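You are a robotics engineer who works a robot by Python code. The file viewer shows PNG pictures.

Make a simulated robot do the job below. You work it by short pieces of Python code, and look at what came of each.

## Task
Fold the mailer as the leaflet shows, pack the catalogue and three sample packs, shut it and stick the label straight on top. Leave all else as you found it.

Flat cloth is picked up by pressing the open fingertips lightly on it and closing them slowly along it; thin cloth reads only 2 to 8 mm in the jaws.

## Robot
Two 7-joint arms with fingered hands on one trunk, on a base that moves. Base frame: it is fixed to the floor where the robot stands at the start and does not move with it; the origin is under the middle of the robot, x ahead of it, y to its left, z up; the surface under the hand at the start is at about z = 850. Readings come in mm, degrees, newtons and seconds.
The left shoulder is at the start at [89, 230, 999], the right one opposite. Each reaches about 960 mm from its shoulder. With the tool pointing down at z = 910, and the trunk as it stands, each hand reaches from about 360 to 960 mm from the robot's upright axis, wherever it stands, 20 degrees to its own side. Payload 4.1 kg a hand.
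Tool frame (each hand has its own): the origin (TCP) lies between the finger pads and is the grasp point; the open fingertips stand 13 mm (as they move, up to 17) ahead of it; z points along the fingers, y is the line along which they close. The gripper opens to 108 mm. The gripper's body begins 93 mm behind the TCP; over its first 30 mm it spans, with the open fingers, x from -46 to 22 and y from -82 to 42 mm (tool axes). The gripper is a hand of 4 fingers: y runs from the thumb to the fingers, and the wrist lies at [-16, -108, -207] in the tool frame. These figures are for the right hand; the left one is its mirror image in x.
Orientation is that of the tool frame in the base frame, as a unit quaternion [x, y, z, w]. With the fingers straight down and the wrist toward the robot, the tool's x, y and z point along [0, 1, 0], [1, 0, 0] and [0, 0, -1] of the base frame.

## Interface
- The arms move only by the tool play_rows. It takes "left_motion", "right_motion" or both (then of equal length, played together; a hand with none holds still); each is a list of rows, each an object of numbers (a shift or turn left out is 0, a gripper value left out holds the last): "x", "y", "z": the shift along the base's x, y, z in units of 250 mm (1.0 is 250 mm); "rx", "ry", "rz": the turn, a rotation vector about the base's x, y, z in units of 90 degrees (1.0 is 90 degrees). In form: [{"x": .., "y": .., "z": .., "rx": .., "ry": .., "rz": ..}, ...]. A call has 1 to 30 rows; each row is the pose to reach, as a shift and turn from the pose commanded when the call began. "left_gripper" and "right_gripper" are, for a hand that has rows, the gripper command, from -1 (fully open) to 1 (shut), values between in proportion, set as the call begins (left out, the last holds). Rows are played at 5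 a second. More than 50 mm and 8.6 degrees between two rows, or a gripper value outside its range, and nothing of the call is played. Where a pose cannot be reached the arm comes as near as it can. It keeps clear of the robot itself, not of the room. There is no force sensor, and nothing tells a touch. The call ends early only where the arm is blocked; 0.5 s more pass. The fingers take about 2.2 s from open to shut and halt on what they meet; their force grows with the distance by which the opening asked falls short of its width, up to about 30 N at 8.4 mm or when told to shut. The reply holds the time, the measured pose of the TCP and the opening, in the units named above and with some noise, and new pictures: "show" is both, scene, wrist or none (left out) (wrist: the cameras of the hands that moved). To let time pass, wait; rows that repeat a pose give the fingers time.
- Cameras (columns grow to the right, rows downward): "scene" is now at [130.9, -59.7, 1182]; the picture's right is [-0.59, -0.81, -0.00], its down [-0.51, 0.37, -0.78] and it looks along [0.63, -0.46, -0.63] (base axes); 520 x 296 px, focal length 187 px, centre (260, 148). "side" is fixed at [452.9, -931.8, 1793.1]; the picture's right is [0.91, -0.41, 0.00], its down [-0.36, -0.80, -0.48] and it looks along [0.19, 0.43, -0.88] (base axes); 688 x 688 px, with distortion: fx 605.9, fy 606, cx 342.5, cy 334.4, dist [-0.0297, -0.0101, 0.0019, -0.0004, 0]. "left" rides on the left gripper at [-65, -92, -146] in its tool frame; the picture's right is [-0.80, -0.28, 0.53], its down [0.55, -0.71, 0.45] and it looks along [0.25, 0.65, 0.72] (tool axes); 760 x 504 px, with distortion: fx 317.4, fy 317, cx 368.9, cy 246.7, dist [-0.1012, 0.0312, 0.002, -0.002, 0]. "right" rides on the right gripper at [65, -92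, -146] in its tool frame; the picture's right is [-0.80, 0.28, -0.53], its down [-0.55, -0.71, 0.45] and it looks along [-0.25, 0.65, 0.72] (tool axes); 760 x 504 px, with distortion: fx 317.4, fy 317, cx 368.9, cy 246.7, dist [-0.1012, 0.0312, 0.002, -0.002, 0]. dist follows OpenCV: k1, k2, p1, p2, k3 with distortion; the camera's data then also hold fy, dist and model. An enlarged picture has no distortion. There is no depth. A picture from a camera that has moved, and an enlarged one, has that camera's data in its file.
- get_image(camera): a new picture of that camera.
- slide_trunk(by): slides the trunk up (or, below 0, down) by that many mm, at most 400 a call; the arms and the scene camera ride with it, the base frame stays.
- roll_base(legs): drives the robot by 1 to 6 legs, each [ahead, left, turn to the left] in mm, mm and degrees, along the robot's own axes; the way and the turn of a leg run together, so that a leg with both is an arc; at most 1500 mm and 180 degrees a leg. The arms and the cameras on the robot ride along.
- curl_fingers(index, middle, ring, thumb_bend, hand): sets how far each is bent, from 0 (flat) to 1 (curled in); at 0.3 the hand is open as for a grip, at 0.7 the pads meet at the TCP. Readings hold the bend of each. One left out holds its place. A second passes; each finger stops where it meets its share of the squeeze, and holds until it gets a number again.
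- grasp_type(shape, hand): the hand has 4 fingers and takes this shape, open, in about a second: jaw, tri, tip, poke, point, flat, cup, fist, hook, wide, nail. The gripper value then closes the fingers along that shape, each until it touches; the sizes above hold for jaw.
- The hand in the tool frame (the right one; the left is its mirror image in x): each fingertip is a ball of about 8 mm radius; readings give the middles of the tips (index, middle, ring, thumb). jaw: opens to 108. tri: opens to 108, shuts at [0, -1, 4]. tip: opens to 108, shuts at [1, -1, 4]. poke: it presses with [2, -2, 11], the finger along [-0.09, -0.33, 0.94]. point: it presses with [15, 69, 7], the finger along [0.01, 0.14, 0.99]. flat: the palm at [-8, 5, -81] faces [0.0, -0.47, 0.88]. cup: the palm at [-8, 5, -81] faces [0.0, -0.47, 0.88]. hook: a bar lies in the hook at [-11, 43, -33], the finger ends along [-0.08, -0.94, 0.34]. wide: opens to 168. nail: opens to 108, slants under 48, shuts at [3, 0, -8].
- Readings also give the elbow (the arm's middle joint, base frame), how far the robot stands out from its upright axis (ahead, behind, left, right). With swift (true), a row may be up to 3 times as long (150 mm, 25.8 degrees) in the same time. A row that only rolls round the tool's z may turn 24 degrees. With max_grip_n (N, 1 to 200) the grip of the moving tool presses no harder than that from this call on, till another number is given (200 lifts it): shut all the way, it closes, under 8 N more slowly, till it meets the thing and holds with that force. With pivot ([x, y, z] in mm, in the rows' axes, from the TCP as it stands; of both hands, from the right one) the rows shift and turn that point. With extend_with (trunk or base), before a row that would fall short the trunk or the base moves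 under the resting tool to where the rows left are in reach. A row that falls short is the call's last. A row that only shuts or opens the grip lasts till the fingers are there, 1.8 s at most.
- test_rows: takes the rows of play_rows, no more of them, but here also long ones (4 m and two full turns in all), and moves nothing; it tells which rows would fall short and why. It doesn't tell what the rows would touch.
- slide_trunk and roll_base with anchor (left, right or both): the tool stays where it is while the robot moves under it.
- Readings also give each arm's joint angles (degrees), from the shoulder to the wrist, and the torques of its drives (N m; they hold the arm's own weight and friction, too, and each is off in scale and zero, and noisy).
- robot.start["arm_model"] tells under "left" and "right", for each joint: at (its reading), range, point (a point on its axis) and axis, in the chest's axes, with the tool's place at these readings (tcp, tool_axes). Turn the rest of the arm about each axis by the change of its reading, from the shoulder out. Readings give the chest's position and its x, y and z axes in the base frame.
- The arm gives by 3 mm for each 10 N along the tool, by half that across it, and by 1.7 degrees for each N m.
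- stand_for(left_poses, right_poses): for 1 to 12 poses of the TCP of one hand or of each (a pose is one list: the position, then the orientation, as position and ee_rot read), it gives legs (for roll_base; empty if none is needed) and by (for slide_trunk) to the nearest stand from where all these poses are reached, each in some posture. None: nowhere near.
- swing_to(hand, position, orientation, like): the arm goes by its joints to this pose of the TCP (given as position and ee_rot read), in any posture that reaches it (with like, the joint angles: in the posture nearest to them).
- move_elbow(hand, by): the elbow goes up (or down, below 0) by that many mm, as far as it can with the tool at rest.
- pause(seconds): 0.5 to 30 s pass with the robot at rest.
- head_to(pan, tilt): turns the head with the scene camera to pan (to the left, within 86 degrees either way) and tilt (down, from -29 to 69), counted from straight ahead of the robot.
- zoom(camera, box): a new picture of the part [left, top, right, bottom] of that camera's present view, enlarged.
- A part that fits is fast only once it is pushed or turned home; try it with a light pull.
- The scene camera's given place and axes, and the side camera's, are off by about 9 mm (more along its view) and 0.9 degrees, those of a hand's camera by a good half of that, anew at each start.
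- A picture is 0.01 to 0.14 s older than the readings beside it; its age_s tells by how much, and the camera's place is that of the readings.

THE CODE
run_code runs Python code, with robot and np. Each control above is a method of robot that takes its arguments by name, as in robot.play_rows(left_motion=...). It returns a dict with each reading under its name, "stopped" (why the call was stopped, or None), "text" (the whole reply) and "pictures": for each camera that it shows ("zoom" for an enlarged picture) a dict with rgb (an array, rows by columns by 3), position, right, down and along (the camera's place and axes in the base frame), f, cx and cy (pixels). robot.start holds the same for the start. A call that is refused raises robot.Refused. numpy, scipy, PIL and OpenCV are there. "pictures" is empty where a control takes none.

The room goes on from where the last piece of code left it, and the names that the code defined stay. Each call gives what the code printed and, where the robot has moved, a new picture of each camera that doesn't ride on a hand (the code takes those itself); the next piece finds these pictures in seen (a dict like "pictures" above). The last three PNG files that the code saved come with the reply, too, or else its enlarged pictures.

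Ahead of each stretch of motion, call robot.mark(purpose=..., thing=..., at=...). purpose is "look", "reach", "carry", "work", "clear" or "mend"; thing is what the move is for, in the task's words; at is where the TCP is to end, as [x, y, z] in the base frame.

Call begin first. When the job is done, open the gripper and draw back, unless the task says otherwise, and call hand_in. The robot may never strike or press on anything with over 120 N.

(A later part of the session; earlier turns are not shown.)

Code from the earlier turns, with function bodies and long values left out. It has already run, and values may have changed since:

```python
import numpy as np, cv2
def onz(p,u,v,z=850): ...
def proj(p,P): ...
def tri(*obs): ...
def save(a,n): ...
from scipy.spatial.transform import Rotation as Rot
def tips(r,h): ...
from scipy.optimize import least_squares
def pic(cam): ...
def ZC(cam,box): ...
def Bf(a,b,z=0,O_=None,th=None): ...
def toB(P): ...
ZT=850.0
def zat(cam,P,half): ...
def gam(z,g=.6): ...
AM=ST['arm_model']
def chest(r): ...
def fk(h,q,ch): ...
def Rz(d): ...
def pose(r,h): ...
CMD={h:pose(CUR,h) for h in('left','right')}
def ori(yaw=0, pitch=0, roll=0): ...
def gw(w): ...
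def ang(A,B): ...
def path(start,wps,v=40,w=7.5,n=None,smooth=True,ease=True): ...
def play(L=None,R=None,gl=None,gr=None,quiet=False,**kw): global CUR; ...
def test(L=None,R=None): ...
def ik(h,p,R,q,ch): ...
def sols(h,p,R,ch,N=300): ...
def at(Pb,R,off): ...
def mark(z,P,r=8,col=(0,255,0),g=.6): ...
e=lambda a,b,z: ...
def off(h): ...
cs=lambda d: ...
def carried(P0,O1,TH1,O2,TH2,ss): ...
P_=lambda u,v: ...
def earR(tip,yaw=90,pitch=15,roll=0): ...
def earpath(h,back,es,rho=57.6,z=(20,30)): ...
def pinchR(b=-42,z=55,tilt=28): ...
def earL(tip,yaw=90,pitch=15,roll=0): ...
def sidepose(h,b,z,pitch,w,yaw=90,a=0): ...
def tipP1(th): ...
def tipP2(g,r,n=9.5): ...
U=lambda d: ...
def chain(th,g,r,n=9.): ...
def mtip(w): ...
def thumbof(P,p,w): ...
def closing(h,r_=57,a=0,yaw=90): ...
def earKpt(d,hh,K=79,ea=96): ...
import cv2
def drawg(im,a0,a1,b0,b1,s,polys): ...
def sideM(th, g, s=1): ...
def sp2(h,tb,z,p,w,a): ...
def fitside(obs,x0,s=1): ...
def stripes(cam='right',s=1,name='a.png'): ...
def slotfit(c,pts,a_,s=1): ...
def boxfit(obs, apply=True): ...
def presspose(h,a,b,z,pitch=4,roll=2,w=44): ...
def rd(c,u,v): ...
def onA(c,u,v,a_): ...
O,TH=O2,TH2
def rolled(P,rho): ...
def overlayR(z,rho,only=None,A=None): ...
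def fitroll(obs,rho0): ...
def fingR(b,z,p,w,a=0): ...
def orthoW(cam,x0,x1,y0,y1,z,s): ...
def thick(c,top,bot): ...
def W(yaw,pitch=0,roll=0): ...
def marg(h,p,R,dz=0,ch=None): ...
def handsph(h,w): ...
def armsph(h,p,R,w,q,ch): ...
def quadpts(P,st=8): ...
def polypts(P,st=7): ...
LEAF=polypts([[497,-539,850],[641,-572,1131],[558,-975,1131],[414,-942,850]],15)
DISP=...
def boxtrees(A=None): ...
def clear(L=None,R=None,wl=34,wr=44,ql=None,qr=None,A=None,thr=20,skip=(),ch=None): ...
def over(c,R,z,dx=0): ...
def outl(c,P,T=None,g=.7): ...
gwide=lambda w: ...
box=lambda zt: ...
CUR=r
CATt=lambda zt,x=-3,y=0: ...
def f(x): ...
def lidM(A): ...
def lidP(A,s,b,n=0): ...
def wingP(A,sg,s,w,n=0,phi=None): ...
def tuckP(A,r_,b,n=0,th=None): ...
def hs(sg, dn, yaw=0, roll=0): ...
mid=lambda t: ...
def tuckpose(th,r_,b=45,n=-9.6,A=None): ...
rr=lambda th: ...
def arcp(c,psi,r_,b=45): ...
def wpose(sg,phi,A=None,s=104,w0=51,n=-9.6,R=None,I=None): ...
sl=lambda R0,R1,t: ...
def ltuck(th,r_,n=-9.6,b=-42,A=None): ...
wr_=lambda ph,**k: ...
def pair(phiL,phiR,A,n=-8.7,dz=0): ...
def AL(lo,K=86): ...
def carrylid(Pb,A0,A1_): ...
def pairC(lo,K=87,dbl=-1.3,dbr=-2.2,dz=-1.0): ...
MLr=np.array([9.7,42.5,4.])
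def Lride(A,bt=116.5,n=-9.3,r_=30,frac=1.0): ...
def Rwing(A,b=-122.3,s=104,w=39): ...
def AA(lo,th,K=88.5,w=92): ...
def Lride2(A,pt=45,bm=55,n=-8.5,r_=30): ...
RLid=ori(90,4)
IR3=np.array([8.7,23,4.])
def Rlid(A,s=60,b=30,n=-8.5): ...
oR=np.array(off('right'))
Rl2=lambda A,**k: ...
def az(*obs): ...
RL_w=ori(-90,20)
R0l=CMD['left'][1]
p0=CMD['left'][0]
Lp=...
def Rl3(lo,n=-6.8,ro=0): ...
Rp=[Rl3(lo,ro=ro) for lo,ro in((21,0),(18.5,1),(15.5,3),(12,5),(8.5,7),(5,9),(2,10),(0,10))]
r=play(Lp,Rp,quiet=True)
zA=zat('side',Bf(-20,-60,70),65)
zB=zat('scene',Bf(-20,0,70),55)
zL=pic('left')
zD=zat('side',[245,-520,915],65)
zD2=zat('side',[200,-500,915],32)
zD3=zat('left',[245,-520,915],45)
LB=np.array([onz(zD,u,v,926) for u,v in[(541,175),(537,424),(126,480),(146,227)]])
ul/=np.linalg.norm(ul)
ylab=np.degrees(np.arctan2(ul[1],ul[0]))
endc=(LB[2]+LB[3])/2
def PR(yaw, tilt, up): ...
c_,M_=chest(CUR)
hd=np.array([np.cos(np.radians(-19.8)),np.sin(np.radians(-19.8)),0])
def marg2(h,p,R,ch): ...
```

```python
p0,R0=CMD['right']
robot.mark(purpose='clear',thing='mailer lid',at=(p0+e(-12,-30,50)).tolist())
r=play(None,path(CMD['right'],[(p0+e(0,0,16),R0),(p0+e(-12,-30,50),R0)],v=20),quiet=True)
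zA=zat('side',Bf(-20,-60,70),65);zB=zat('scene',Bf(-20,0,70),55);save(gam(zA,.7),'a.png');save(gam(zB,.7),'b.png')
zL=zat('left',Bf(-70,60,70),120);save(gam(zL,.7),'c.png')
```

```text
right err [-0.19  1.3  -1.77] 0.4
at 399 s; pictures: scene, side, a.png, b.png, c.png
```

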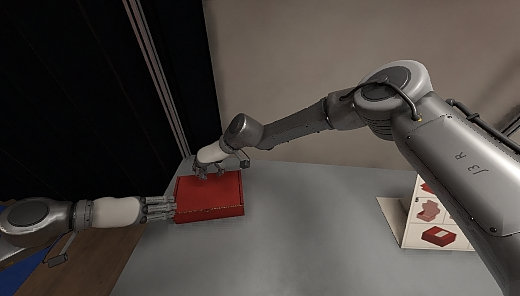

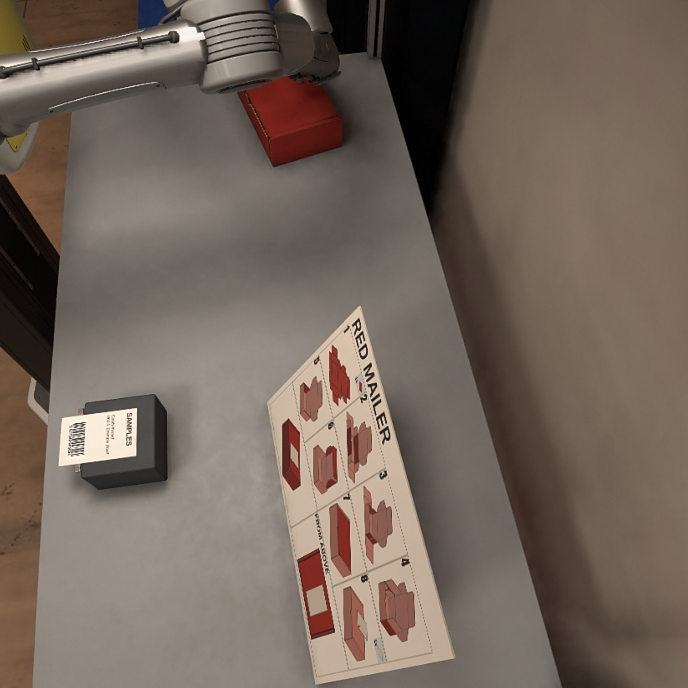

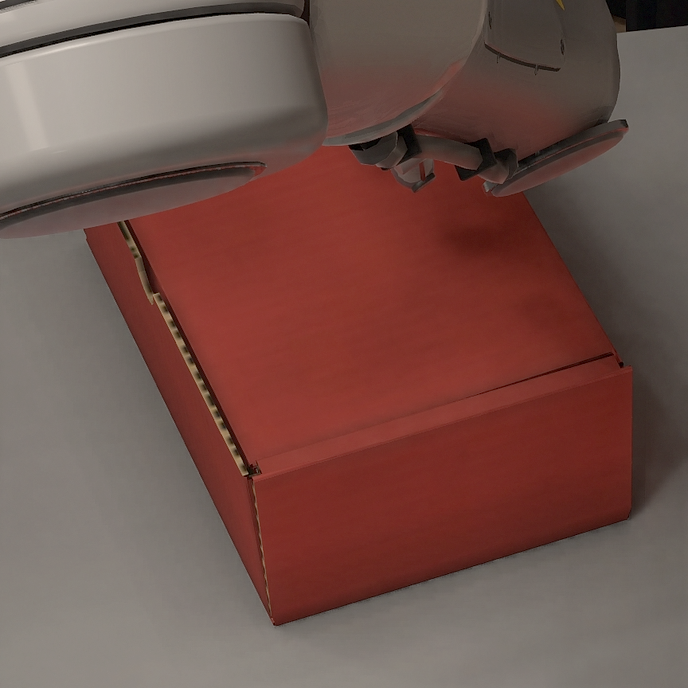

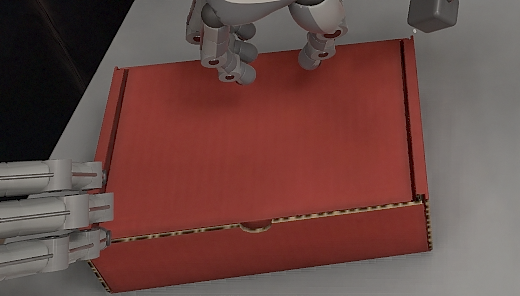

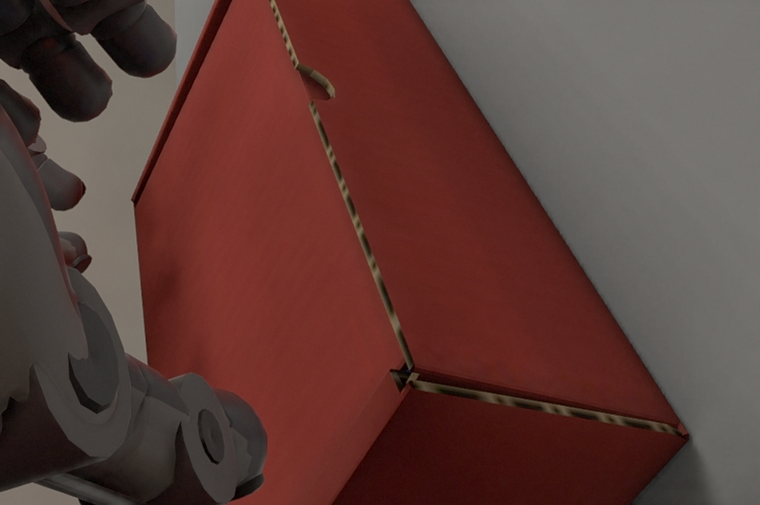

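```python
Rpk=PR(ylab,0,-1);pk=(endc+ul*6,Rpk);prepk=(endc-ul*34+[0,0,2],Rpk)
p0,R0=CMD['right'];ch=chest(CUR)
def runq(P,h='right',q=None,show=False):
    rg=np.array(AM[h]['range']);q=np.array(CUR[h+'_joint angles'] if q is None else q);mm=99;em=0;dm=0
    for i,(p,Rm) in enumerate(P):
        q2,er,pts=ik(h,p,Rm,q,ch);dm=max(dm,np.abs(q2-q).max());q=q2;mm=min(mm,np.minimum(q-rg[:,0],rg[:,1]-q).min());em=max(em,er)
        if show and (i%3==2 or i==len(P)-1): print(i,np.round(q).astype(int),round(er),'el',np.round(pts[3]),'wr',np.round(pts[5]))
    print('end',np.round(q).astype(int),'minmarg',round(mm),'err',round(em),'maxstep',round(dm));return q
for ts in((.25,.6,.9),(.4,.8,.97),(.1,.45,.85)):
    Rw=[(np.array([620,-90,1020.]),sl(R0,Rpk,ts[0])),(np.array([350,-330,1045.]),sl(R0,Rpk,ts[1])),(np.array([160,-460,1010.]),sl(R0,Rpk,ts[2])),(prepk[0]-ul*12+[0,0,25],Rpk),prepk]
    Rp=path(CMD['right'],Rw,v=44,w=8);print(ts,len(Rp));runq(Rp,show=True);test(None,Rp)
```

```text
(0.25, 0.6, 0.9) 24
2 [ 109   20 -123   97  -19    8   93] 0 el [ 579. -336. 1431.] wr [ 690. -103. 1216.]
5 [ 123   22 -136  118  -26   -6   96] 0 el [ 547. -314. 1521.] wr [ 587. -136. 1240.]
8 [ 129   24 -147  144  -11  -29   67] 0 el [ 523. -320. 1556.] wr [ 475. -182. 1253.]
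11 [ 112   67 -147  144   10  -64   -2] 319 el [ 369. -569. 1487.] wr [ 488. -356. 1251.]
14 [-55 147 -30 144 -47 -61  -1] 241 el [ 287. -554. 1512.] wr [ 247. -446. 1199.]
17 [-66 114 -51 144 -79 -64 -26] 56 el [  79. -597. 1423.] wr [  60. -371. 1181.]
20 [-66 107 -54 130 -94 -71 -19] 0 el [  37. -588. 1406.] wr [ -17. -390. 1146.]
23 [ -65   88  -37  112 -103  -57  -19] 0 el [ -57. -544. 1344.] wr [ -36. -422. 1036.]
end [ -65   88  -37  112 -103  -57  -19] minmarg 0 err 562 maxstep 178
right hand would fall short: row 11, 12, 13, 14, 15, 16, 17, 18, 19, 20, 21, 22, 23, 24 (row 11: joint 4 at its end (1 is at the shoulder); short by 35.0 mm and 4.0 degrees; another posture of the arm reaches the last pose; with extend_with the robot looks for a place from which the rows are in reach)
right fingertips at the last pose, as now bent (base frame): [[160.0, -502.0, 904.0], [165.0, -484.0, 905.0], [166.0, -467.0, 904.0], [162.0, -493.0, 950.0]]
(0.4, 0.8, 0.97) 25
2 [ 112   16 -125   95  -19    9   94] 0 el [ 581. -306. 1444.] wr [ 692.  -83. 1219.]
5 [ 131   11 -138  116  -25   -7   98] 0 el [ 540. -229. 1542.] wr [ 587.  -95. 1239.]
8 [ 141    6 -147  140  -10  -32   75] 0 el [ 511. -174. 1573.] wr [ 470. -129. 1242.]
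11 [ 166  -23 -147  144  -28  -59  106] 160 el [ 405.   35. 1522.] wr [ 404. -124. 1227.]
14 [ -5  64 -97 144 -50 -97 -86] 164 el [  76. -562. 1112.] wr [ 190. -252. 1067.]
17 [-66  97 -45 144 -76 -60 -51] 65 el [ -18. -567. 1374.] wr [  68. -338. 1150.]
20 [-66 104 -53 132 -95 -71 -27] 0 el [  18. -582. 1397.] wr [ -12. -372. 1142.]
23 [ -65   93  -43  115 -101  -64  -19] 0 el [ -34. -559. 1363.] wr [ -47. -419. 1062.]
24 [ -65   88  -37  112 -103  -57  -19] 0 el [ -58. -544. 1344.] wr [ -36. -422. 1036.]
end [ -65   88  -37  112 -103  -57  -19] minmarg 0 err 344 maxstep 166
right hand would fall short: row 11, 12, 13, 14, 15, 16, 17, 18, 19, 20, 21, 22, 23, 24, 25 (row 11: joint 4, 7 at its end (1 is at the shoulder); short by 22.0 mm and 3.0 degrees; another posture of the arm reaches the last pose; with extend_with the robot looks for a place from which the rows are in reach)
right fingertips at the last pose, as now bent (base frame): [[160.0, -502.0, 904.0], [165.0, -484.0, 905.0], [166.0, -467.0, 904.0], [162.0, -493.0, 950.0]]
(0.1, 0.45, 0.85) 25
2 [ 104   23 -120   97  -17    9   92] 0 el [ 577. -365. 1405.] wr [ 697. -120. 1208.]
5 [ 110   32 -128  117  -24   -1   93] 0 el [ 544. -405. 1463.] wr [ 607. -173. 1229.]
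8 [ 122   35 -145  136  -33  -15   91] 0 el [ 510. -397. 1535.] wr [ 503. -223. 1250.]
11 [ 117   71 -147  144   16  -39    5] 255 el [ 341. -570. 1506.] wr [ 496. -369. 1281.]
14 [-36 147 -31 144 -48 -30  29] 202 el [ 252. -524. 1565.] wr [ 293. -450. 1243.]
17 [-66 129 -50 144 -77 -62  -6] 83 el [ 177. -600. 1457.] wr [  86. -408. 1201.]
20 [-66 112 -55 134 -92 -69 -15] 0 el [  62. -594. 1419.] wr [  -3. -390. 1165.]
23 [ -65   94  -43  115 -101  -64  -19] 0 el [ -33. -559. 1363.] wr [ -47. -418. 1063.]
24 [ -65   88  -37  112 -103  -57  -19] 0 el [ -58. -544. 1344.] wr [ -36. -422. 1036.]
end [ -65   88  -37  112 -103  -57  -19] minmarg 0 err 530 maxstep 128
right hand would fall short: row 12, 13, 14, 15, 16, 17, 18, 19, 20, 21, 22, 23, 24, 25 (row 12: joint 4 at its end (1 is at the shoulder); short by 44.0 mm and 5.0 degrees; another posture of the arm reaches the last pose; with extend_with the robot looks for a place from which the rows are in reach)
right fingertips at the last pose, as now bent (base frame): [[160.0, -502.0, 904.0], [165.0, -484.0, 905.0], [166.0, -467.0, 904.0], [162.0, -493.0, 950.0]]
at 399 s; pictures: scene, side
```

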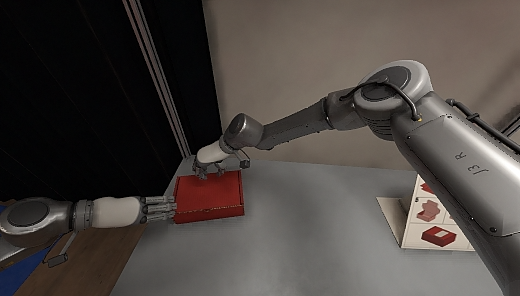

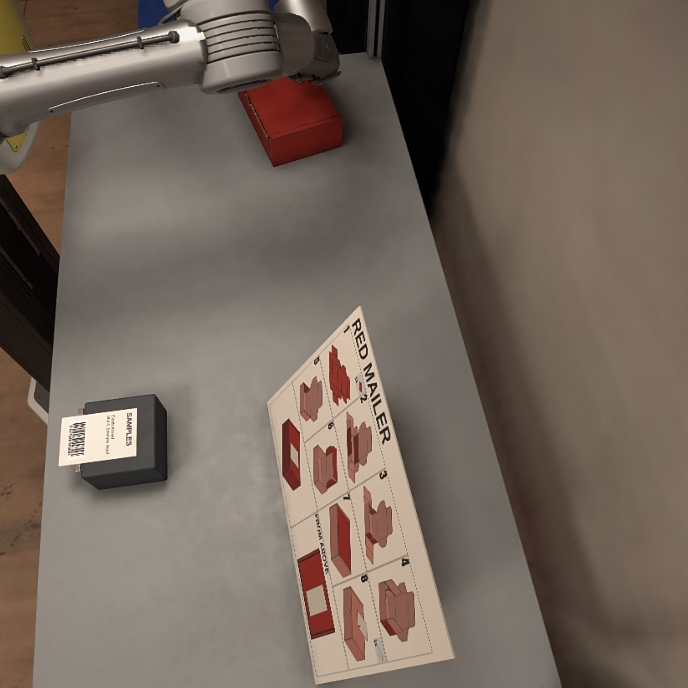

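```python
qa=np.array(CUR['right_joint angles']);qb=np.array([-6,95,-104,116,-90,-72,-23.]);qc=np.array([83,0,-101,105,40,-81,-63.])
for q0,q1 in((qa,qb),(qb,qc)):
    for t in np.linspace(0,1,7):
        pc,Rc_,pts,ax=fk('right',q0+(q1-q0)*t,ch);print(np.round(pc),'z',np.round(Rc_[:,2],1),'y',np.round(Rc_[:,1],1),'wr',np.round(pts[5]),'el',np.round(pts[3]))
    print()
print(np.round(pts[:3]),LEAF.min(0),LEAF.max(0))
```

```text
[794.  49. 987.] z [ 0.2  0.1 -1. ] y [0.  1.  0.1] wr [ 772.  -73. 1186.] el [ 597. -311. 1347.]
[804. -92. 888.] z [ 0.4  0.  -0.9] y [0. 1. 0.] wr [ 724. -203. 1078.] el [ 554. -427. 1260.]
[ 744. -233.  797.] z [ 0.6 -0.1 -0.7] y [ 0.1  1.  -0.1] wr [ 617. -309.  979.] el [ 461. -519. 1186.]
[ 625. -358.  744.] z [ 0.8 -0.3 -0.5] y [ 0.1  0.9 -0.4] wr [ 466. -384.  914.] el [ 336. -580. 1149.]
[ 473. -449.  748.] z [ 0.8 -0.4 -0.3] y [ 0.1  0.7 -0.7] wr [ 296. -425.  900.] el [ 206. -610. 1161.]
[ 322. -497.  813.] z [ 0.9 -0.4 -0.1] y [ 0.1  0.4 -0.9] wr [ 136. -438.  942.] el [ 101. -615. 1221.]
[ 207. -503.  925.] z [ 1.  -0.3  0. ] y [ 0.  0. -1.] wr [  10. -432. 1031.] el [  46. -606. 1312.]

[ 207. -503.  925.] z [ 1.  -0.3  0. ] y [ 0.  0. -1.] wr [  10. -432. 1031.] el [  46. -606. 1312.]
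[ 344. -511.  864.] z [ 0.9 -0.4  0.1] y [ 0.1  0.  -1. ] wr [ 152. -407.  950.] el [  97. -610. 1207.]
[ 494. -474.  833.] z [ 0.8 -0.5  0.1] y [ 0.2  0.1 -1. ] wr [ 310. -359.  922.] el [ 197. -595. 1130.]
[ 637. -385.  838.] z [ 0.8 -0.5  0. ] y [ 0.1  0.2 -1. ] wr [ 455. -284.  946.] el [ 325. -553. 1098.]
[ 741. -252.  875.] z [ 0.9 -0.4 -0.1] y [ 0.   0.3 -1. ] wr [ 560. -180. 1006.] el [ 450. -481. 1113.]
[778. -95. 925.] z [ 0.9 -0.2 -0.2] y [-0.2  0.2 -1. ] wr [ 606.  -56. 1079.] el [ 545. -379. 1166.]
[740.  48. 961.] z [ 0.9 -0.  -0.4] y [-0.4  0.  -0.9] wr [ 585.   69. 1136.] el [ 591. -259. 1234.]

[[ 220. -182. 1305.]
 [ 217. -254. 1324.]
 [ 329. -264. 1301.]] [ 414. -975.  850.] [ 641. -539. 1131.]
at 399 s; pictures: none, as the robot has not moved
```

```python
ch=(c_+[0,0,120],M_);st0=(p0+[0,0,120],R0)
Rpl=PR(TH,22,-1);plc=(Bf(-48,-19,125),Rpl)
for ts,zz in(((.3,.68,.95),1010),((.4,.8,.98),990),((.5,.9,1),985)):
    Rw=[(np.array([640,-120,1040.]),sl(R0,Rpk,ts[0])),(np.array([390,-360,zz]),sl(R0,Rpk,ts[1])),(np.array([165,-440,zz-10.]),sl(R0,Rpk,ts[2])),(prepk[0]-ul*14+[0,0,14]+np.cross([0,0,1],ul)*12,Rpk),prepk]
    Rp=path(st0,Rw,v=44,w=8);print(ts,len(Rp));q=runq(Rp+[pk],show=ts[0]==.4)
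Rb_=PR(ylab,15,-1)
Rw2=[(pk[0]+[0,0,45]-ul*8,Rb_),(np.array([255,-410,1010.]),PR(-8,10,-1)),(np.array([480,-190,1010.]),PR(0,10,-1)),(Bf(-80,-25,150),PR(TH,18,-1)),plc]
q=runq(path(pk,Rw2,v=44),q=q,show=True)
```

```text
(0.3, 0.68, 0.95) 25
end [  22   68 -147   97  -70  -93  -16] minmarg 0 err 22 maxstep 20
(0.4, 0.8, 0.98) 24
2 [ 106   15 -127   91  -20    8   91] 0 el [ 588. -316. 1525.] wr [ 699.  -97. 1295.]
5 [ 119    7 -144  109  -27  -13   94] 0 el [ 577. -239. 1584.] wr [ 599. -122. 1271.]
8 [ 107   15 -147  133    4  -48   39] 0 el [ 587. -322. 1523.] wr [ 487. -170. 1237.]
11 [  76   36 -147  143   -8  -82    0] 0 el [ 500. -499. 1362.] wr [ 367. -237. 1196.]
14 [  48   55 -147  138  -38  -91  -27] 0 el [ 319. -592. 1284.] wr [ 239. -295. 1153.]
17 [  29   66 -147  126  -63  -93  -32] 0 el [ 186. -608. 1280.] wr [  95. -328. 1125.]
20 [  17   69 -147  110  -75  -99  -27] 0 el [ 126. -600. 1279.] wr [ -18. -362. 1098.]
23 [  17   67 -147   94  -71  -97  -15] 0 el [ 133. -595. 1264.] wr [ -36. -422. 1036.]
24 [  22   68 -147   97  -70  -93  -16] 0 el [ 154. -604. 1276.] wr [   3. -433. 1034.]
end [  22   68 -147   97  -70  -93  -16] minmarg 0 err 0 maxstep 23
(0.5, 0.9, 1) 26
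end [  22   67 -147   97  -70  -93  -16] minmarg 0 err 0 maxstep 26
2 [  29   85 -147  113  -75  -72  -23] 0 el [ 129. -629. 1385.] wr [  28. -441. 1130.]
5 [  29   79 -147  125  -74  -79  -41] 0 el [ 147. -627. 1354.] wr [  70. -374. 1153.]
8 [  34   62 -146  134  -59  -91  -56] 0 el [ 226. -601. 1265.] wr [ 146. -298. 1153.]
11 [  45   39 -144  138  -38 -103  -57] 0 el [ 366. -526. 1210.] wr [ 239. -222. 1153.]
14 [  58   21 -135  135  -12 -104  -51] 0 el [ 482. -429. 1225.] wr [ 330. -136. 1156.]
17 [  63    8 -119  123    9  -98  -55] 0 el [ 528. -340. 1236.] wr [ 417.  -28. 1163.]
20 [  66    0 -110  108   20  -89  -62] 0 el [ 545. -279. 1246.] wr [ 498.   49. 1167.]
23 [  67   -4 -105   92   29  -77  -70] 0 el [ 550. -253. 1253.] wr [ 582.   72. 1153.]
end [  67   -4 -105   92   29  -77  -70] minmarg 0 err 0 maxstep 9
at 399 s; pictures: none, as the robot has not moved
```

```python
robot.mark(purpose='reach',thing='label',at=prepk[0].tolist())
z0=CUR['chest position'][2];r=robot.slide_trunk(by=120);CUR=r;dz=r['chest position'][2]-z0;print(dz,r['stopped'],r['trunk travel left (down, up)'])
for h in('left','right'):
    CMD[h]=(CMD[h][0]+[0,0,120.],CMD[h][1]);print(h,off(h),ang(pose(r,h)[1],CMD[h][1]))
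ch=chest(CUR);p0,R0=CMD['right']
Rw=[(np.array([650,-140,1030.]),sl(R0,Rpk,.4)),(np.array([410,-385,995.]),sl(R0,Rpk,.8)),(np.array([270,-420,990.]),sl(R0,Rpk,.93)),(np.array([160,-445,975.]),Rpk),(prepk[0]-ul*14+[0,0,12]+np.cross([0,0,1],ul)*10,Rpk),prepk]
Rp=path(CMD['right'],Rw,v=44,w=8);print(len(Rp));runq(Rp,show=True)
Lwait=at((48,150,165),ori(-90,30),MLr)
Lp=path(CMD['left'],[Lwait],n=len(Rp))
ANG=AA(0,88,89.5,89);clear(Lp,Rp,wl=69,wr=30);test(Lp,Rp+[pk])
```

```text
120.09999999999991 None [-932.0, 8.0]
left [ 0.22  0.83 -0.36] 0.25799783337531895
right [ 1.13  1.41 -1.27] 0.41362190446276037
25
2 [ 104   16 -126   90  -20    9   90] 0 el [ 589. -324. 1514.] wr [ 709. -105. 1290.]
5 [ 115   10 -143  106  -28  -10   92] 0 el [ 583. -271. 1568.] wr [ 620. -136. 1264.]
8 [ 106   18 -147  129    2  -42   38] 0 el [ 583. -343. 1526.] wr [ 515. -185. 1235.]
11 [  81   39 -147  140   -6  -72    1] 0 el [ 502. -508. 1403.] wr [ 403. -257. 1202.]
14 [  56   58 -147  139  -33  -84  -24] 0 el [ 339. -602. 1325.] wr [ 279. -315. 1164.]
17 [  36   67 -147  129  -58  -89  -32] 0 el [ 217. -617. 1301.] wr [ 145. -340. 1131.]
20 [  20   69 -147  114  -73  -97  -29] 0 el [ 142. -606. 1284.] wr [  12. -360. 1102.]
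23 [  15   67 -147   97  -73  -99  -19] 0 el [ 124. -594. 1265.] wr [ -46. -403. 1053.]
24 [  17   66 -147   94  -72  -97  -15] 0 el [ 134. -595. 1263.] wr [ -36. -422. 1036.]
end [  17   66 -147   94  -72  -97  -15] minmarg 0 err 0 maxstep 21
17 r2-disp 53
18 r2-disp 32
19 r1-disp 24
20 r1-disp 28
21 r0-disp 34
22 r0-disp 37
23 r5-disp 35
24 r5-disp 28; r2-table 18
q {'left': [7, 60, -23, 61, -40, 76, 67], 'right': [17, 66, -147, 94, -72, -97, -15]}
every row is in reach
left fingertips at the last pose, as now bent (base frame): [[815.0, 220.0, 1014.0], [834.0, 219.0, 1014.0], [852.0, 220.0, 1018.0], [831.0, 294.0, 973.0]]
right fingertips at the last pose, as now bent (base frame): [[199.0, -512.0, 902.0], [204.0, -495.0, 903.0], [205.0, -477.0, 902.0], [201.0, -503.0, 948.0]]
at 401 s; pictures: scene, side
```

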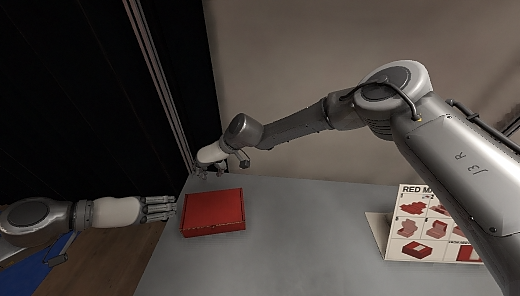

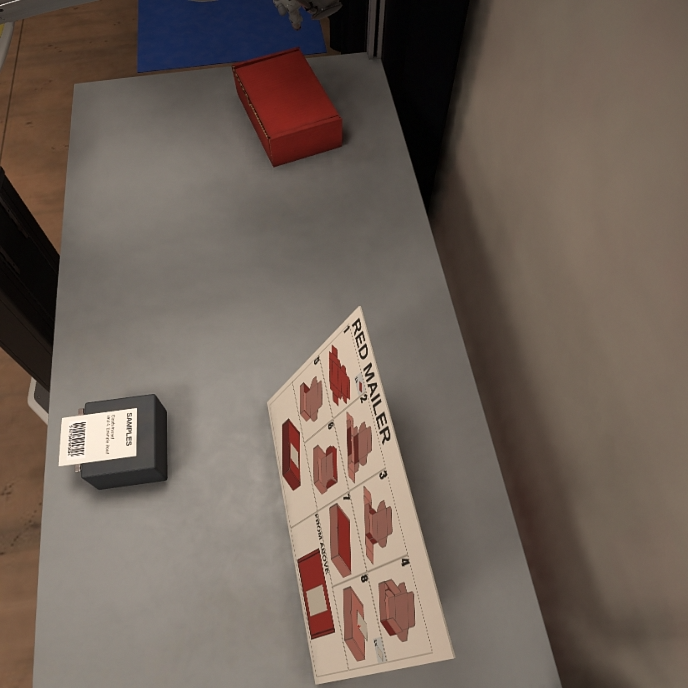

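```python
zA=zat('side',Bf(0,0,45),70);zB=zat('scene',Bf(0,0,50),42);save(gam(zA,.7),'b.png');save(gam(zB,.7),'c.png')
hovk=(endc-ul*42+[0,0,6],Rpk)
Rw=[(np.array([650,-140,1030.]),sl(R0,Rpk,.4)),(np.array([410,-378,1000.]),sl(R0,Rpk,.8)),(np.array([270,-412,997.]),sl(R0,Rpk,.93)),(np.array([158,-438,982.]),Rpk),(hovk[0]-ul*10+[0,0,14]+np.cross([0,0,1],ul)*14,Rpk),hovk]
Rp=path(CMD['right'],Rw,v=44,w=8);Lp=path(CMD['left'],[Lwait],n=14)
test(Lp,Rp)
r=play(Lp,Rp,gr=gwide(30),gl=gw(40));print(r['right_fingertips'])
zR=pic('right');save(outl(zR,LB,tips(r,'right')),'a.png')
```

```text
every row is in reach
left fingertips at the last pose, as now bent (base frame): [[815.0, 220.0, 1014.0], [834.0, 219.0, 1014.0], [852.0, 220.0, 1018.0], [831.0, 294.0, 973.0]]
right fingertips at the last pose, as now bent (base frame): [[153.0, -499.0, 908.0], [158.0, -482.0, 909.0], [158.0, -464.0, 908.0], [154.0, -490.0, 954.0]]
t 406.7 stopped None
left [823.7, 256.7, 997.8] B [ 37.69 187.74 147.8 ] w 39.1 jaw q [7.2, 60.0, -23.8, 60.2, -39.7, 76.6, 66.3] elb [526.6, 474.7, 1230.1]
right [151.3, -492.4, 934.3] B [-617.65 -576.33   84.3 ] w 30.7 wide q [1.5, 75.6, -121.5, 95.4, -83.2, -83.9, -19.4] elb [56.4, -596.2, 1300.7]
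left joints allow a turn about the tool's z of: [360.0, -270.0]|right joints allow a turn about the tool's z of: [110.0, -180.0]
left err [-0.61 -1.07  0.59] 0.2
right err [-0.01 -0.74  2.3 ] 0.3
[[8.0, 23.1, 3.8], [-9.9, 22.4, 4.0], [-27.7, 22.6, 0.3], [-1.3, -23.7, 3.3]]
at 407 s; pictures: scene, side, b.png, c.png, a.png
```

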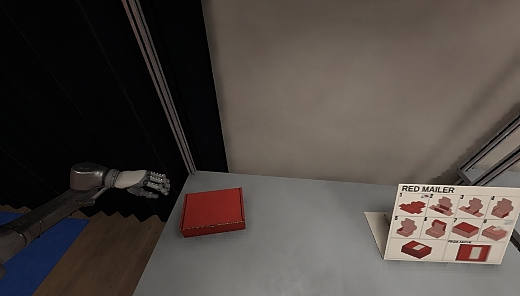

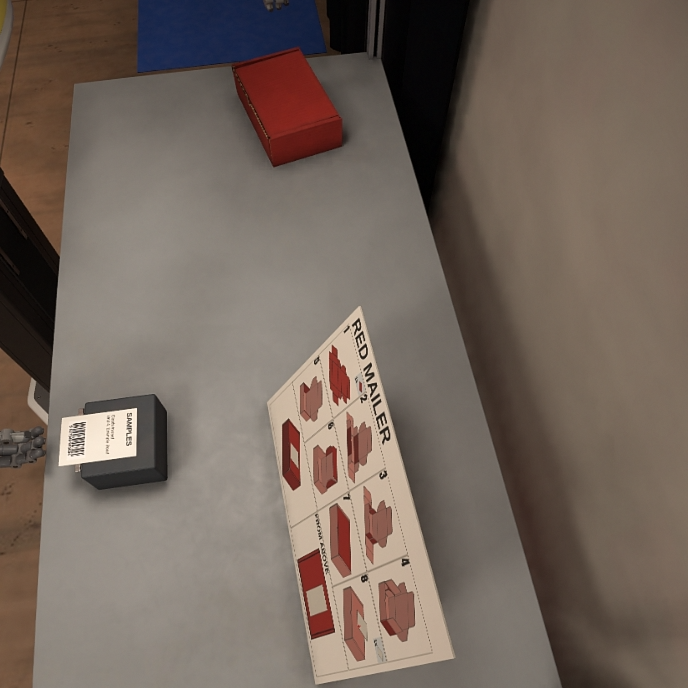

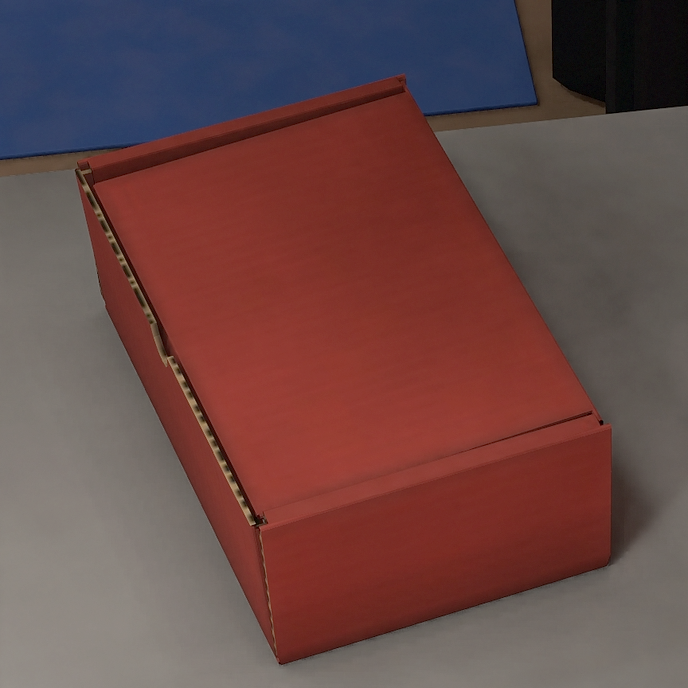

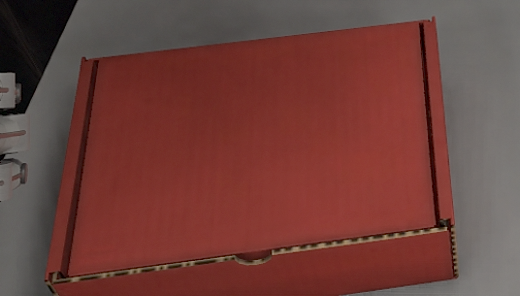

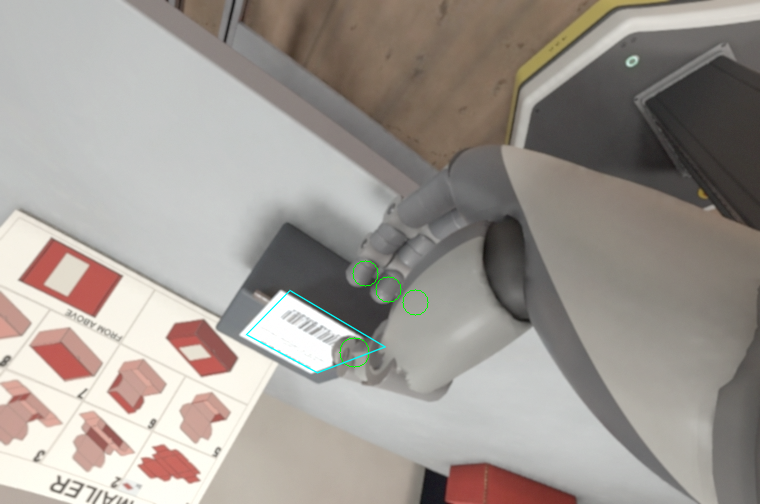

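```python
zR2=zat('right',endc+ul*25,90);save(outl(zR2,LB,None,g=1.6),'a.png')
zS2=zat('side',endc-ul*15,45);save(mark(zS2,tips(CUR,'right'),g=.8),'b.png')
zF=ZC('scene',[440,232,504,268]);save(gam(zF,.9),'c.png')
```

```text
at 407 s; pictures: a.png, b.png, c.png
```

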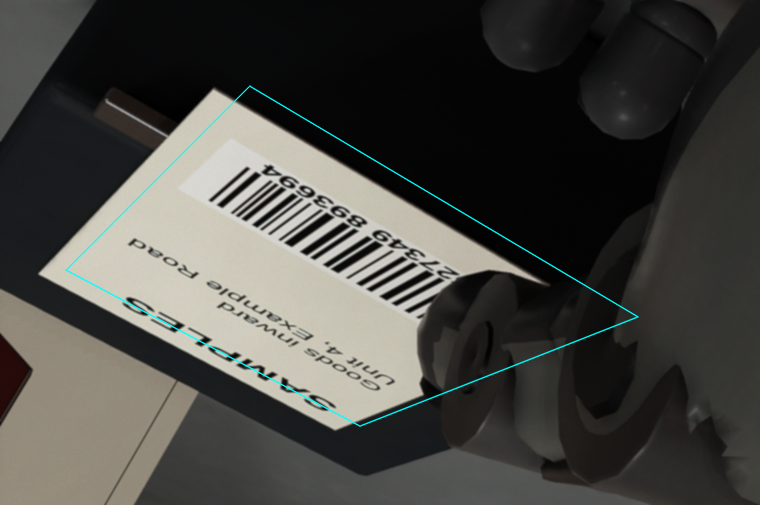

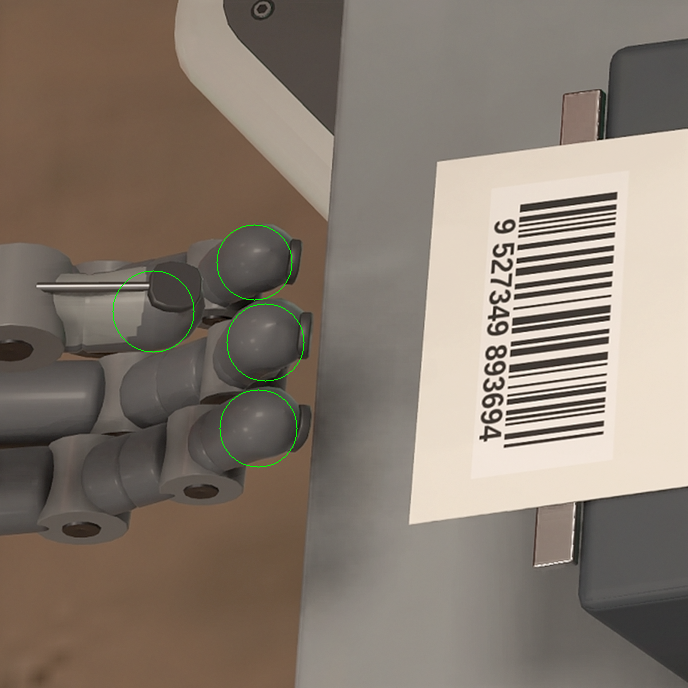

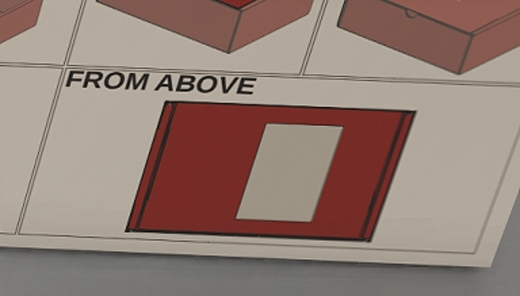

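```python
X3=[]
for ob in(((zR2,214,89),(zS2,409,524)),((zR2,39,273),(zD,537,424)),((zR2,335,430),(zD,541,175))):
    X,res=tri(*ob);X3.append(X);print(X,res)
zl_=np.mean([x[2] for x in X3])
H=cv2.getPerspectiveTransform(np.float32([(165,101),(415,111),(370,242),(125,232)]),np.float32([(122.5,78),(-122.5,78),(-122.5,-78),(122.5,-78)]))
print(cv2.perspectiveTransform(np.float32([[(266,123),(344,127),(311,222),(235,219)]]),H)[0])
print(tips(CUR,'right'))
boxfit([(zA,(-78,-122.5,0),280,662),(zA,(78,-122.5,0),609,564),(zA,(78,-122.5,79),611,426),(zA,(78,122.5,79),403,75),(zA,(-79,119,78),76,171),(zB,(78,-122.5,79),435,17),(zB,(78,122.5,79),82,58),(zB,(-79,-119,78),450,229),(zB,(-79,119,78),48,283)])
print(O,TH)
for ob in(((zA,93,184),(zB,66,277)),((zA,405,95),(zB,98,62)),((zA,591,412),(zB,420,24))): print(toB(tri(*ob)[0]))
```

```text
[ 182.02 -542.7   929.26] [1.5, 1.5]
[ 291.37 -573.68  929.38] [1.6, 1.6]
[ 312.27 -500.9   929.52] [1.5, 1.5]
[[ 17.84  57.25]
 [-59.07  56.24]
 [-57.79 -56.97]
 [ 17.96 -57.08]]
[[ 152.8  -501.05  911.17]
 [ 157.8  -483.87  911.92]
 [ 159.02 -465.73  911.78]
 [ 154.84 -492.11  958.  ]]
fit [-4.86 -0.98  0.17] [-1.3  3.2 -0.2  1.7 -0.8  0.6 -1.1 -0.3 -0.7 -0.7 -0.9 -1.3 -1.2 -1.3 -1.2 -1.7  0.8 -1.2]
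[776.9   68.99   0.  ] -1.118617866345951
[-74.32 111.62  73.3 ]
[ 74.96 111.29  75.9 ]
[  73.34 -111.93   78.82]
at 407 s; pictures: none, as the robot has not moved
```

```python
LB=np.array([onz(zD,u,v,929.3) for u,v in[(541,175),(537,424),(126,480),(146,227)]]);LB+=np.mean([X3[0]-LB[2],X3[1]-LB[1],X3[2]-LB[0]],0)*[1,1,0]
endc=(LB[2]+LB[3])/2;print(LB,endc)
pk=(endc+ul*5.5+[0,0,-1.0],Rpk)
robot.mark(purpose='reach',thing='label',at=pk[0].tolist())
r=play(None,path(CMD['right'],[(pk[0]-ul*20,Rpk),pk],v=14));print(tips(r,'right'))
zR2=zat('right',endc+ul*15,90);save(outl(zR2,LB,tips(r,'right'),g=1.0),'a.png')
zS2=zat('side',endc,45);save(mark(zS2,tips(CUR,'right'),g=.8),'b.png')
```

```text
[[ 311.99 -500.77  929.3 ]
 [ 291.45 -573.7   929.3 ]
 [ 182.21 -542.8   929.3 ]
 [ 202.75 -470.    929.3 ]] [ 192.48 -506.4   929.3 ]
t 407.9 stopped None
left [823.8, 256.6, 997.8] B [ 43.23 188.49 147.8 ] w 39.1 jaw q [7.2, 59.8, -23.9, 59.9, -39.8, 76.7, 66.0] elb [528.1, 473.4, 1228.8]
right [198.1, -506.0, 927.2] B [-567.47 -586.18   77.2 ] w 30.7 wide q [6.8, 76.1, -121.1, 97.3, -80.5, -79.4, -20.1] elb [77.7, -607.3, 1309.9]
right joints allow a turn about the tool's z of: [150.0, -200.0]
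right err [ 0.29  1.9  -1.1 ] 0.1
[[ 199.57 -514.73  904.1 ]
 [ 204.65 -497.57  904.8 ]
 [ 205.96 -479.44  904.6 ]
 [ 201.63 -505.65  950.9 ]]
at 408 s; pictures: scene, side, a.png, b.png
```

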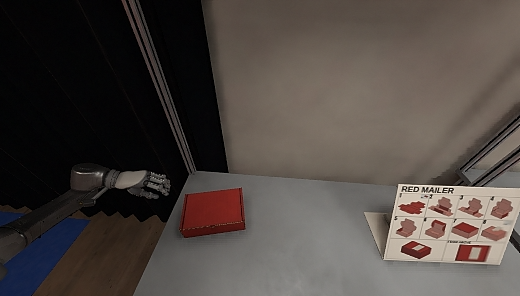

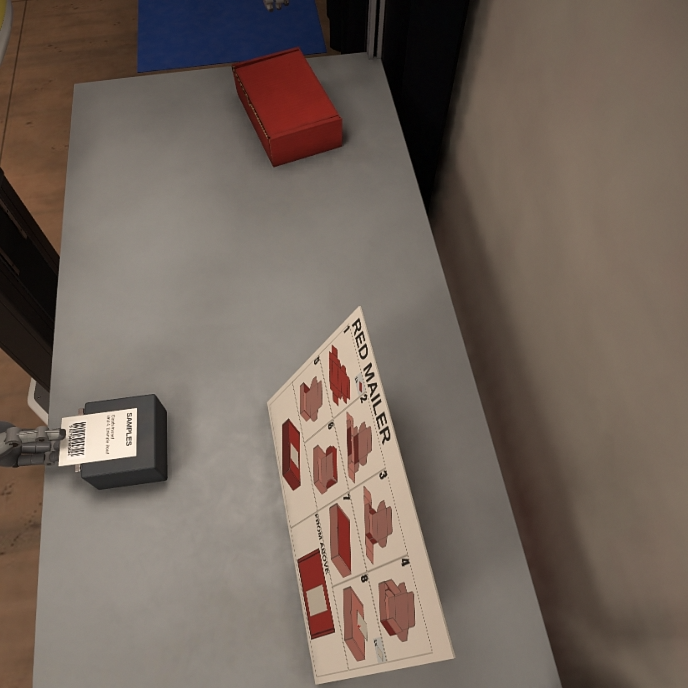

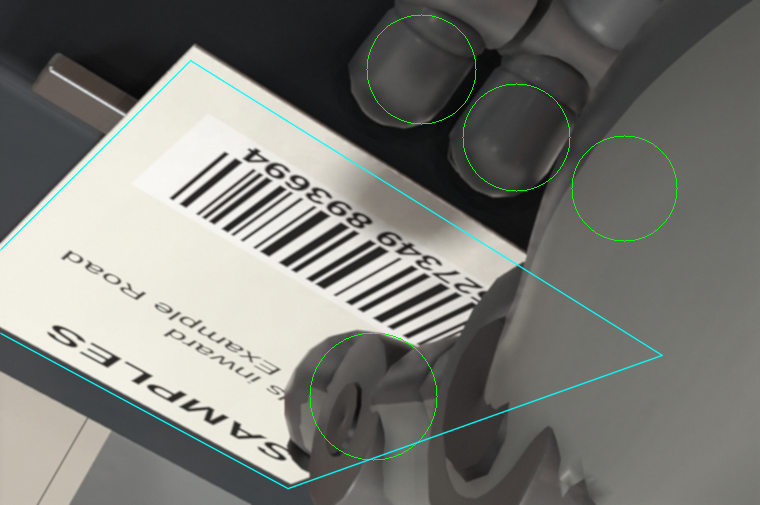

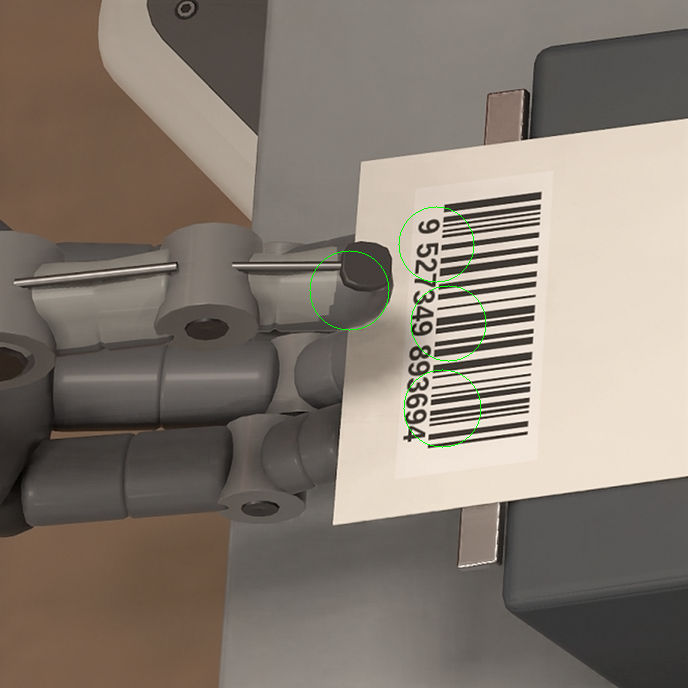

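```python
r=play(None,[pk],gr=1,max_grip_n=12,quiet=True);print(r['right_gripper_width'],r['right_fingertips'])
zS2=zat('side',endc+ul*40,60);save(gam(zS2,.9),'c.png')
robot.mark(purpose='work',thing='label',at=(pk[0]+[0,0,25]).tolist())
Rp=[(pk[0]+[0,0,dz_]+ul*dx_,PR(ylab,t_,-1)) for dz_,dx_,t_ in((2,-0.5,1),(6,-1.5,3),(12,-3,6),(19,-5,9))]
r=play(None,Rp,quiet=True);print(r['right_gripper_width'],r['right_fingertips'],r['right_joint torques'])
zR2=zat('right',endc+ul*40,140);save(outl(zR2,LB,None,g=1.0),'a.png')
zS2=zat('side',endc+ul*40,60);save(outl(zS2,LB,None,g=.9),'b.png')
```

```text
right err [-0.5   1.39 -0.5 ] 0.2
0.0 [[9.3, 4.6, 4.4], [-10.6, 3.9, 2.7], [-27.2, 2.6, 1.0], [0.9, -8.8, 2.8]]
right err [ 1.41  1.27 -0.8 ] 0.6
0.0 [[8.2, 4.4, 3.9], [-10.4, 2.7, 1.6], [-28.7, 2.0, 0.4], [1.2, -7.7, 3.2]] [-1.29, 18.55, -4.82, 3.79, -1.03, -1.03, 0.53]
at 411 s; pictures: scene, side, c.png, a.png, b.png
```

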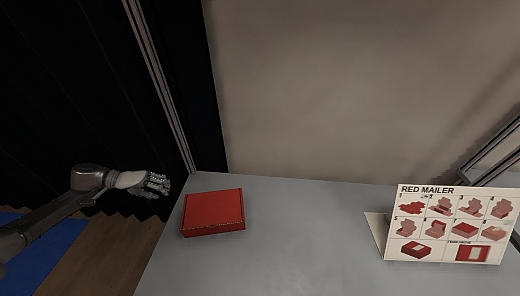

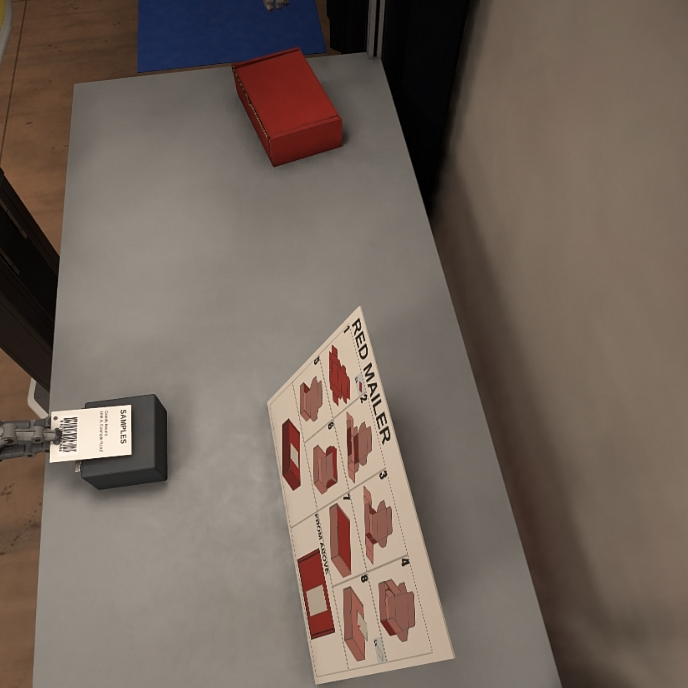

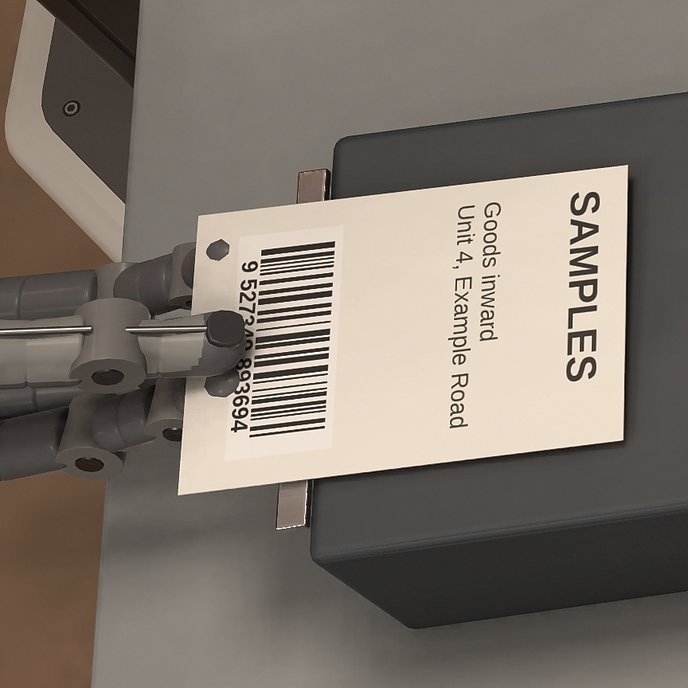

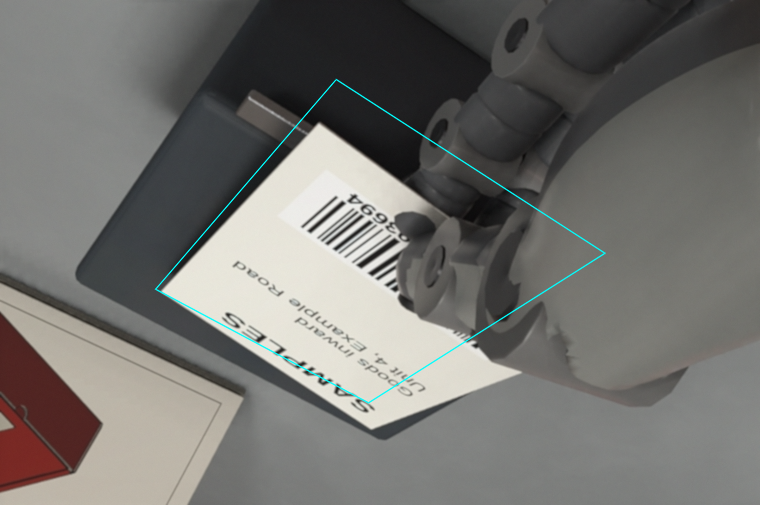

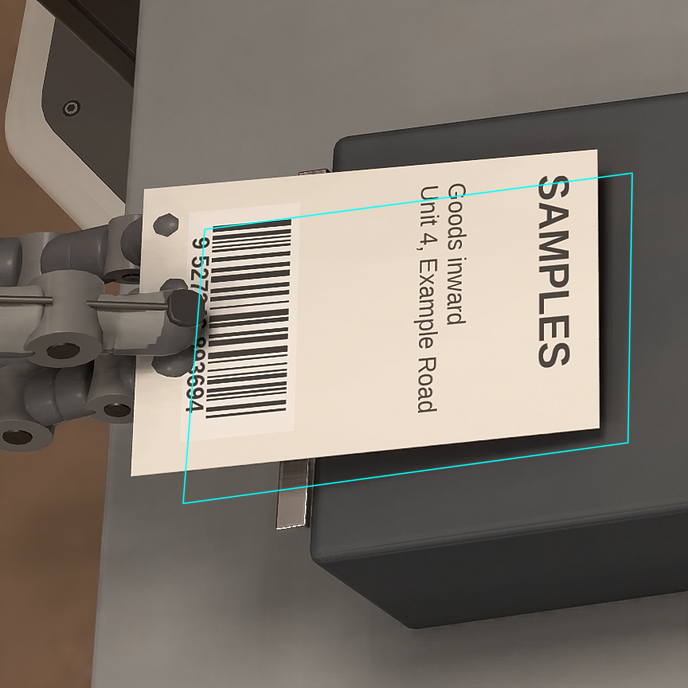

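```python
LT=np.array([[-38,0,114],[38,0,114],[38,0,0],[-38,0,0.]])   # far-left, far-right, near-right, near-left (tool axes)
def labfit(obs,x0=None):
    pR,RR=pose(CUR,'right')
    def PP(x): return (LT@Rot.from_rotvec(np.radians(x[3:6])).as_matrix().T+x[:3])@RR.T+pR
    def f(x):
        P=PP(x);return np.concatenate([(proj(c,P[i])-[u,v])*((P[i]-c['position'])@c['along'])/c['f'] for c,i,u,v in obs])
    s=least_squares(f,[0,0,-6,0,0,0] if x0 is None else x0);print('label in tool',np.round(s.x,1),np.round(s.fun,1));return s.x,PP(s.x)
xl,P=labfit([(zS2,0,597,150),(zS2,1,599,428),(zS2,2,131,476),(zS2,3,144,189),(zR2,0,372,429),(zR2,1,160,292),(zR2,2,320,123)]);print(P)
xl2,P=labfit([(zR2,0,372,429),(zR2,1,160,292),(zR2,2,320,123)],xl);print(P)
```

```text
label in tool [ 0.  -3.8 -7.7  1.8 -0.4  4.9] [ 0.4  0.9  0.1  1.2 -0.3  1.   0.1  0.8  0.5  0.9  1.1  0.8  0.9  1.2]
[[ 307.05 -496.96  939.81]
 [ 286.16 -569.71  932.96]
 [ 177.19 -539.83  948.09]
 [ 198.09 -467.08  954.94]]
label in tool [ 1.6 -3.8 -9.1  1.8 -0.4  4.7] [-0.  0.  0.  0.  0.  0.]
[[ 305.35 -497.94  939.96]
 [ 284.61 -570.76  933.39]
 [ 175.59 -541.06  948.49]
 [ 196.33 -468.25  955.06]]
at 411 s; pictures: none, as the robot has not moved
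```

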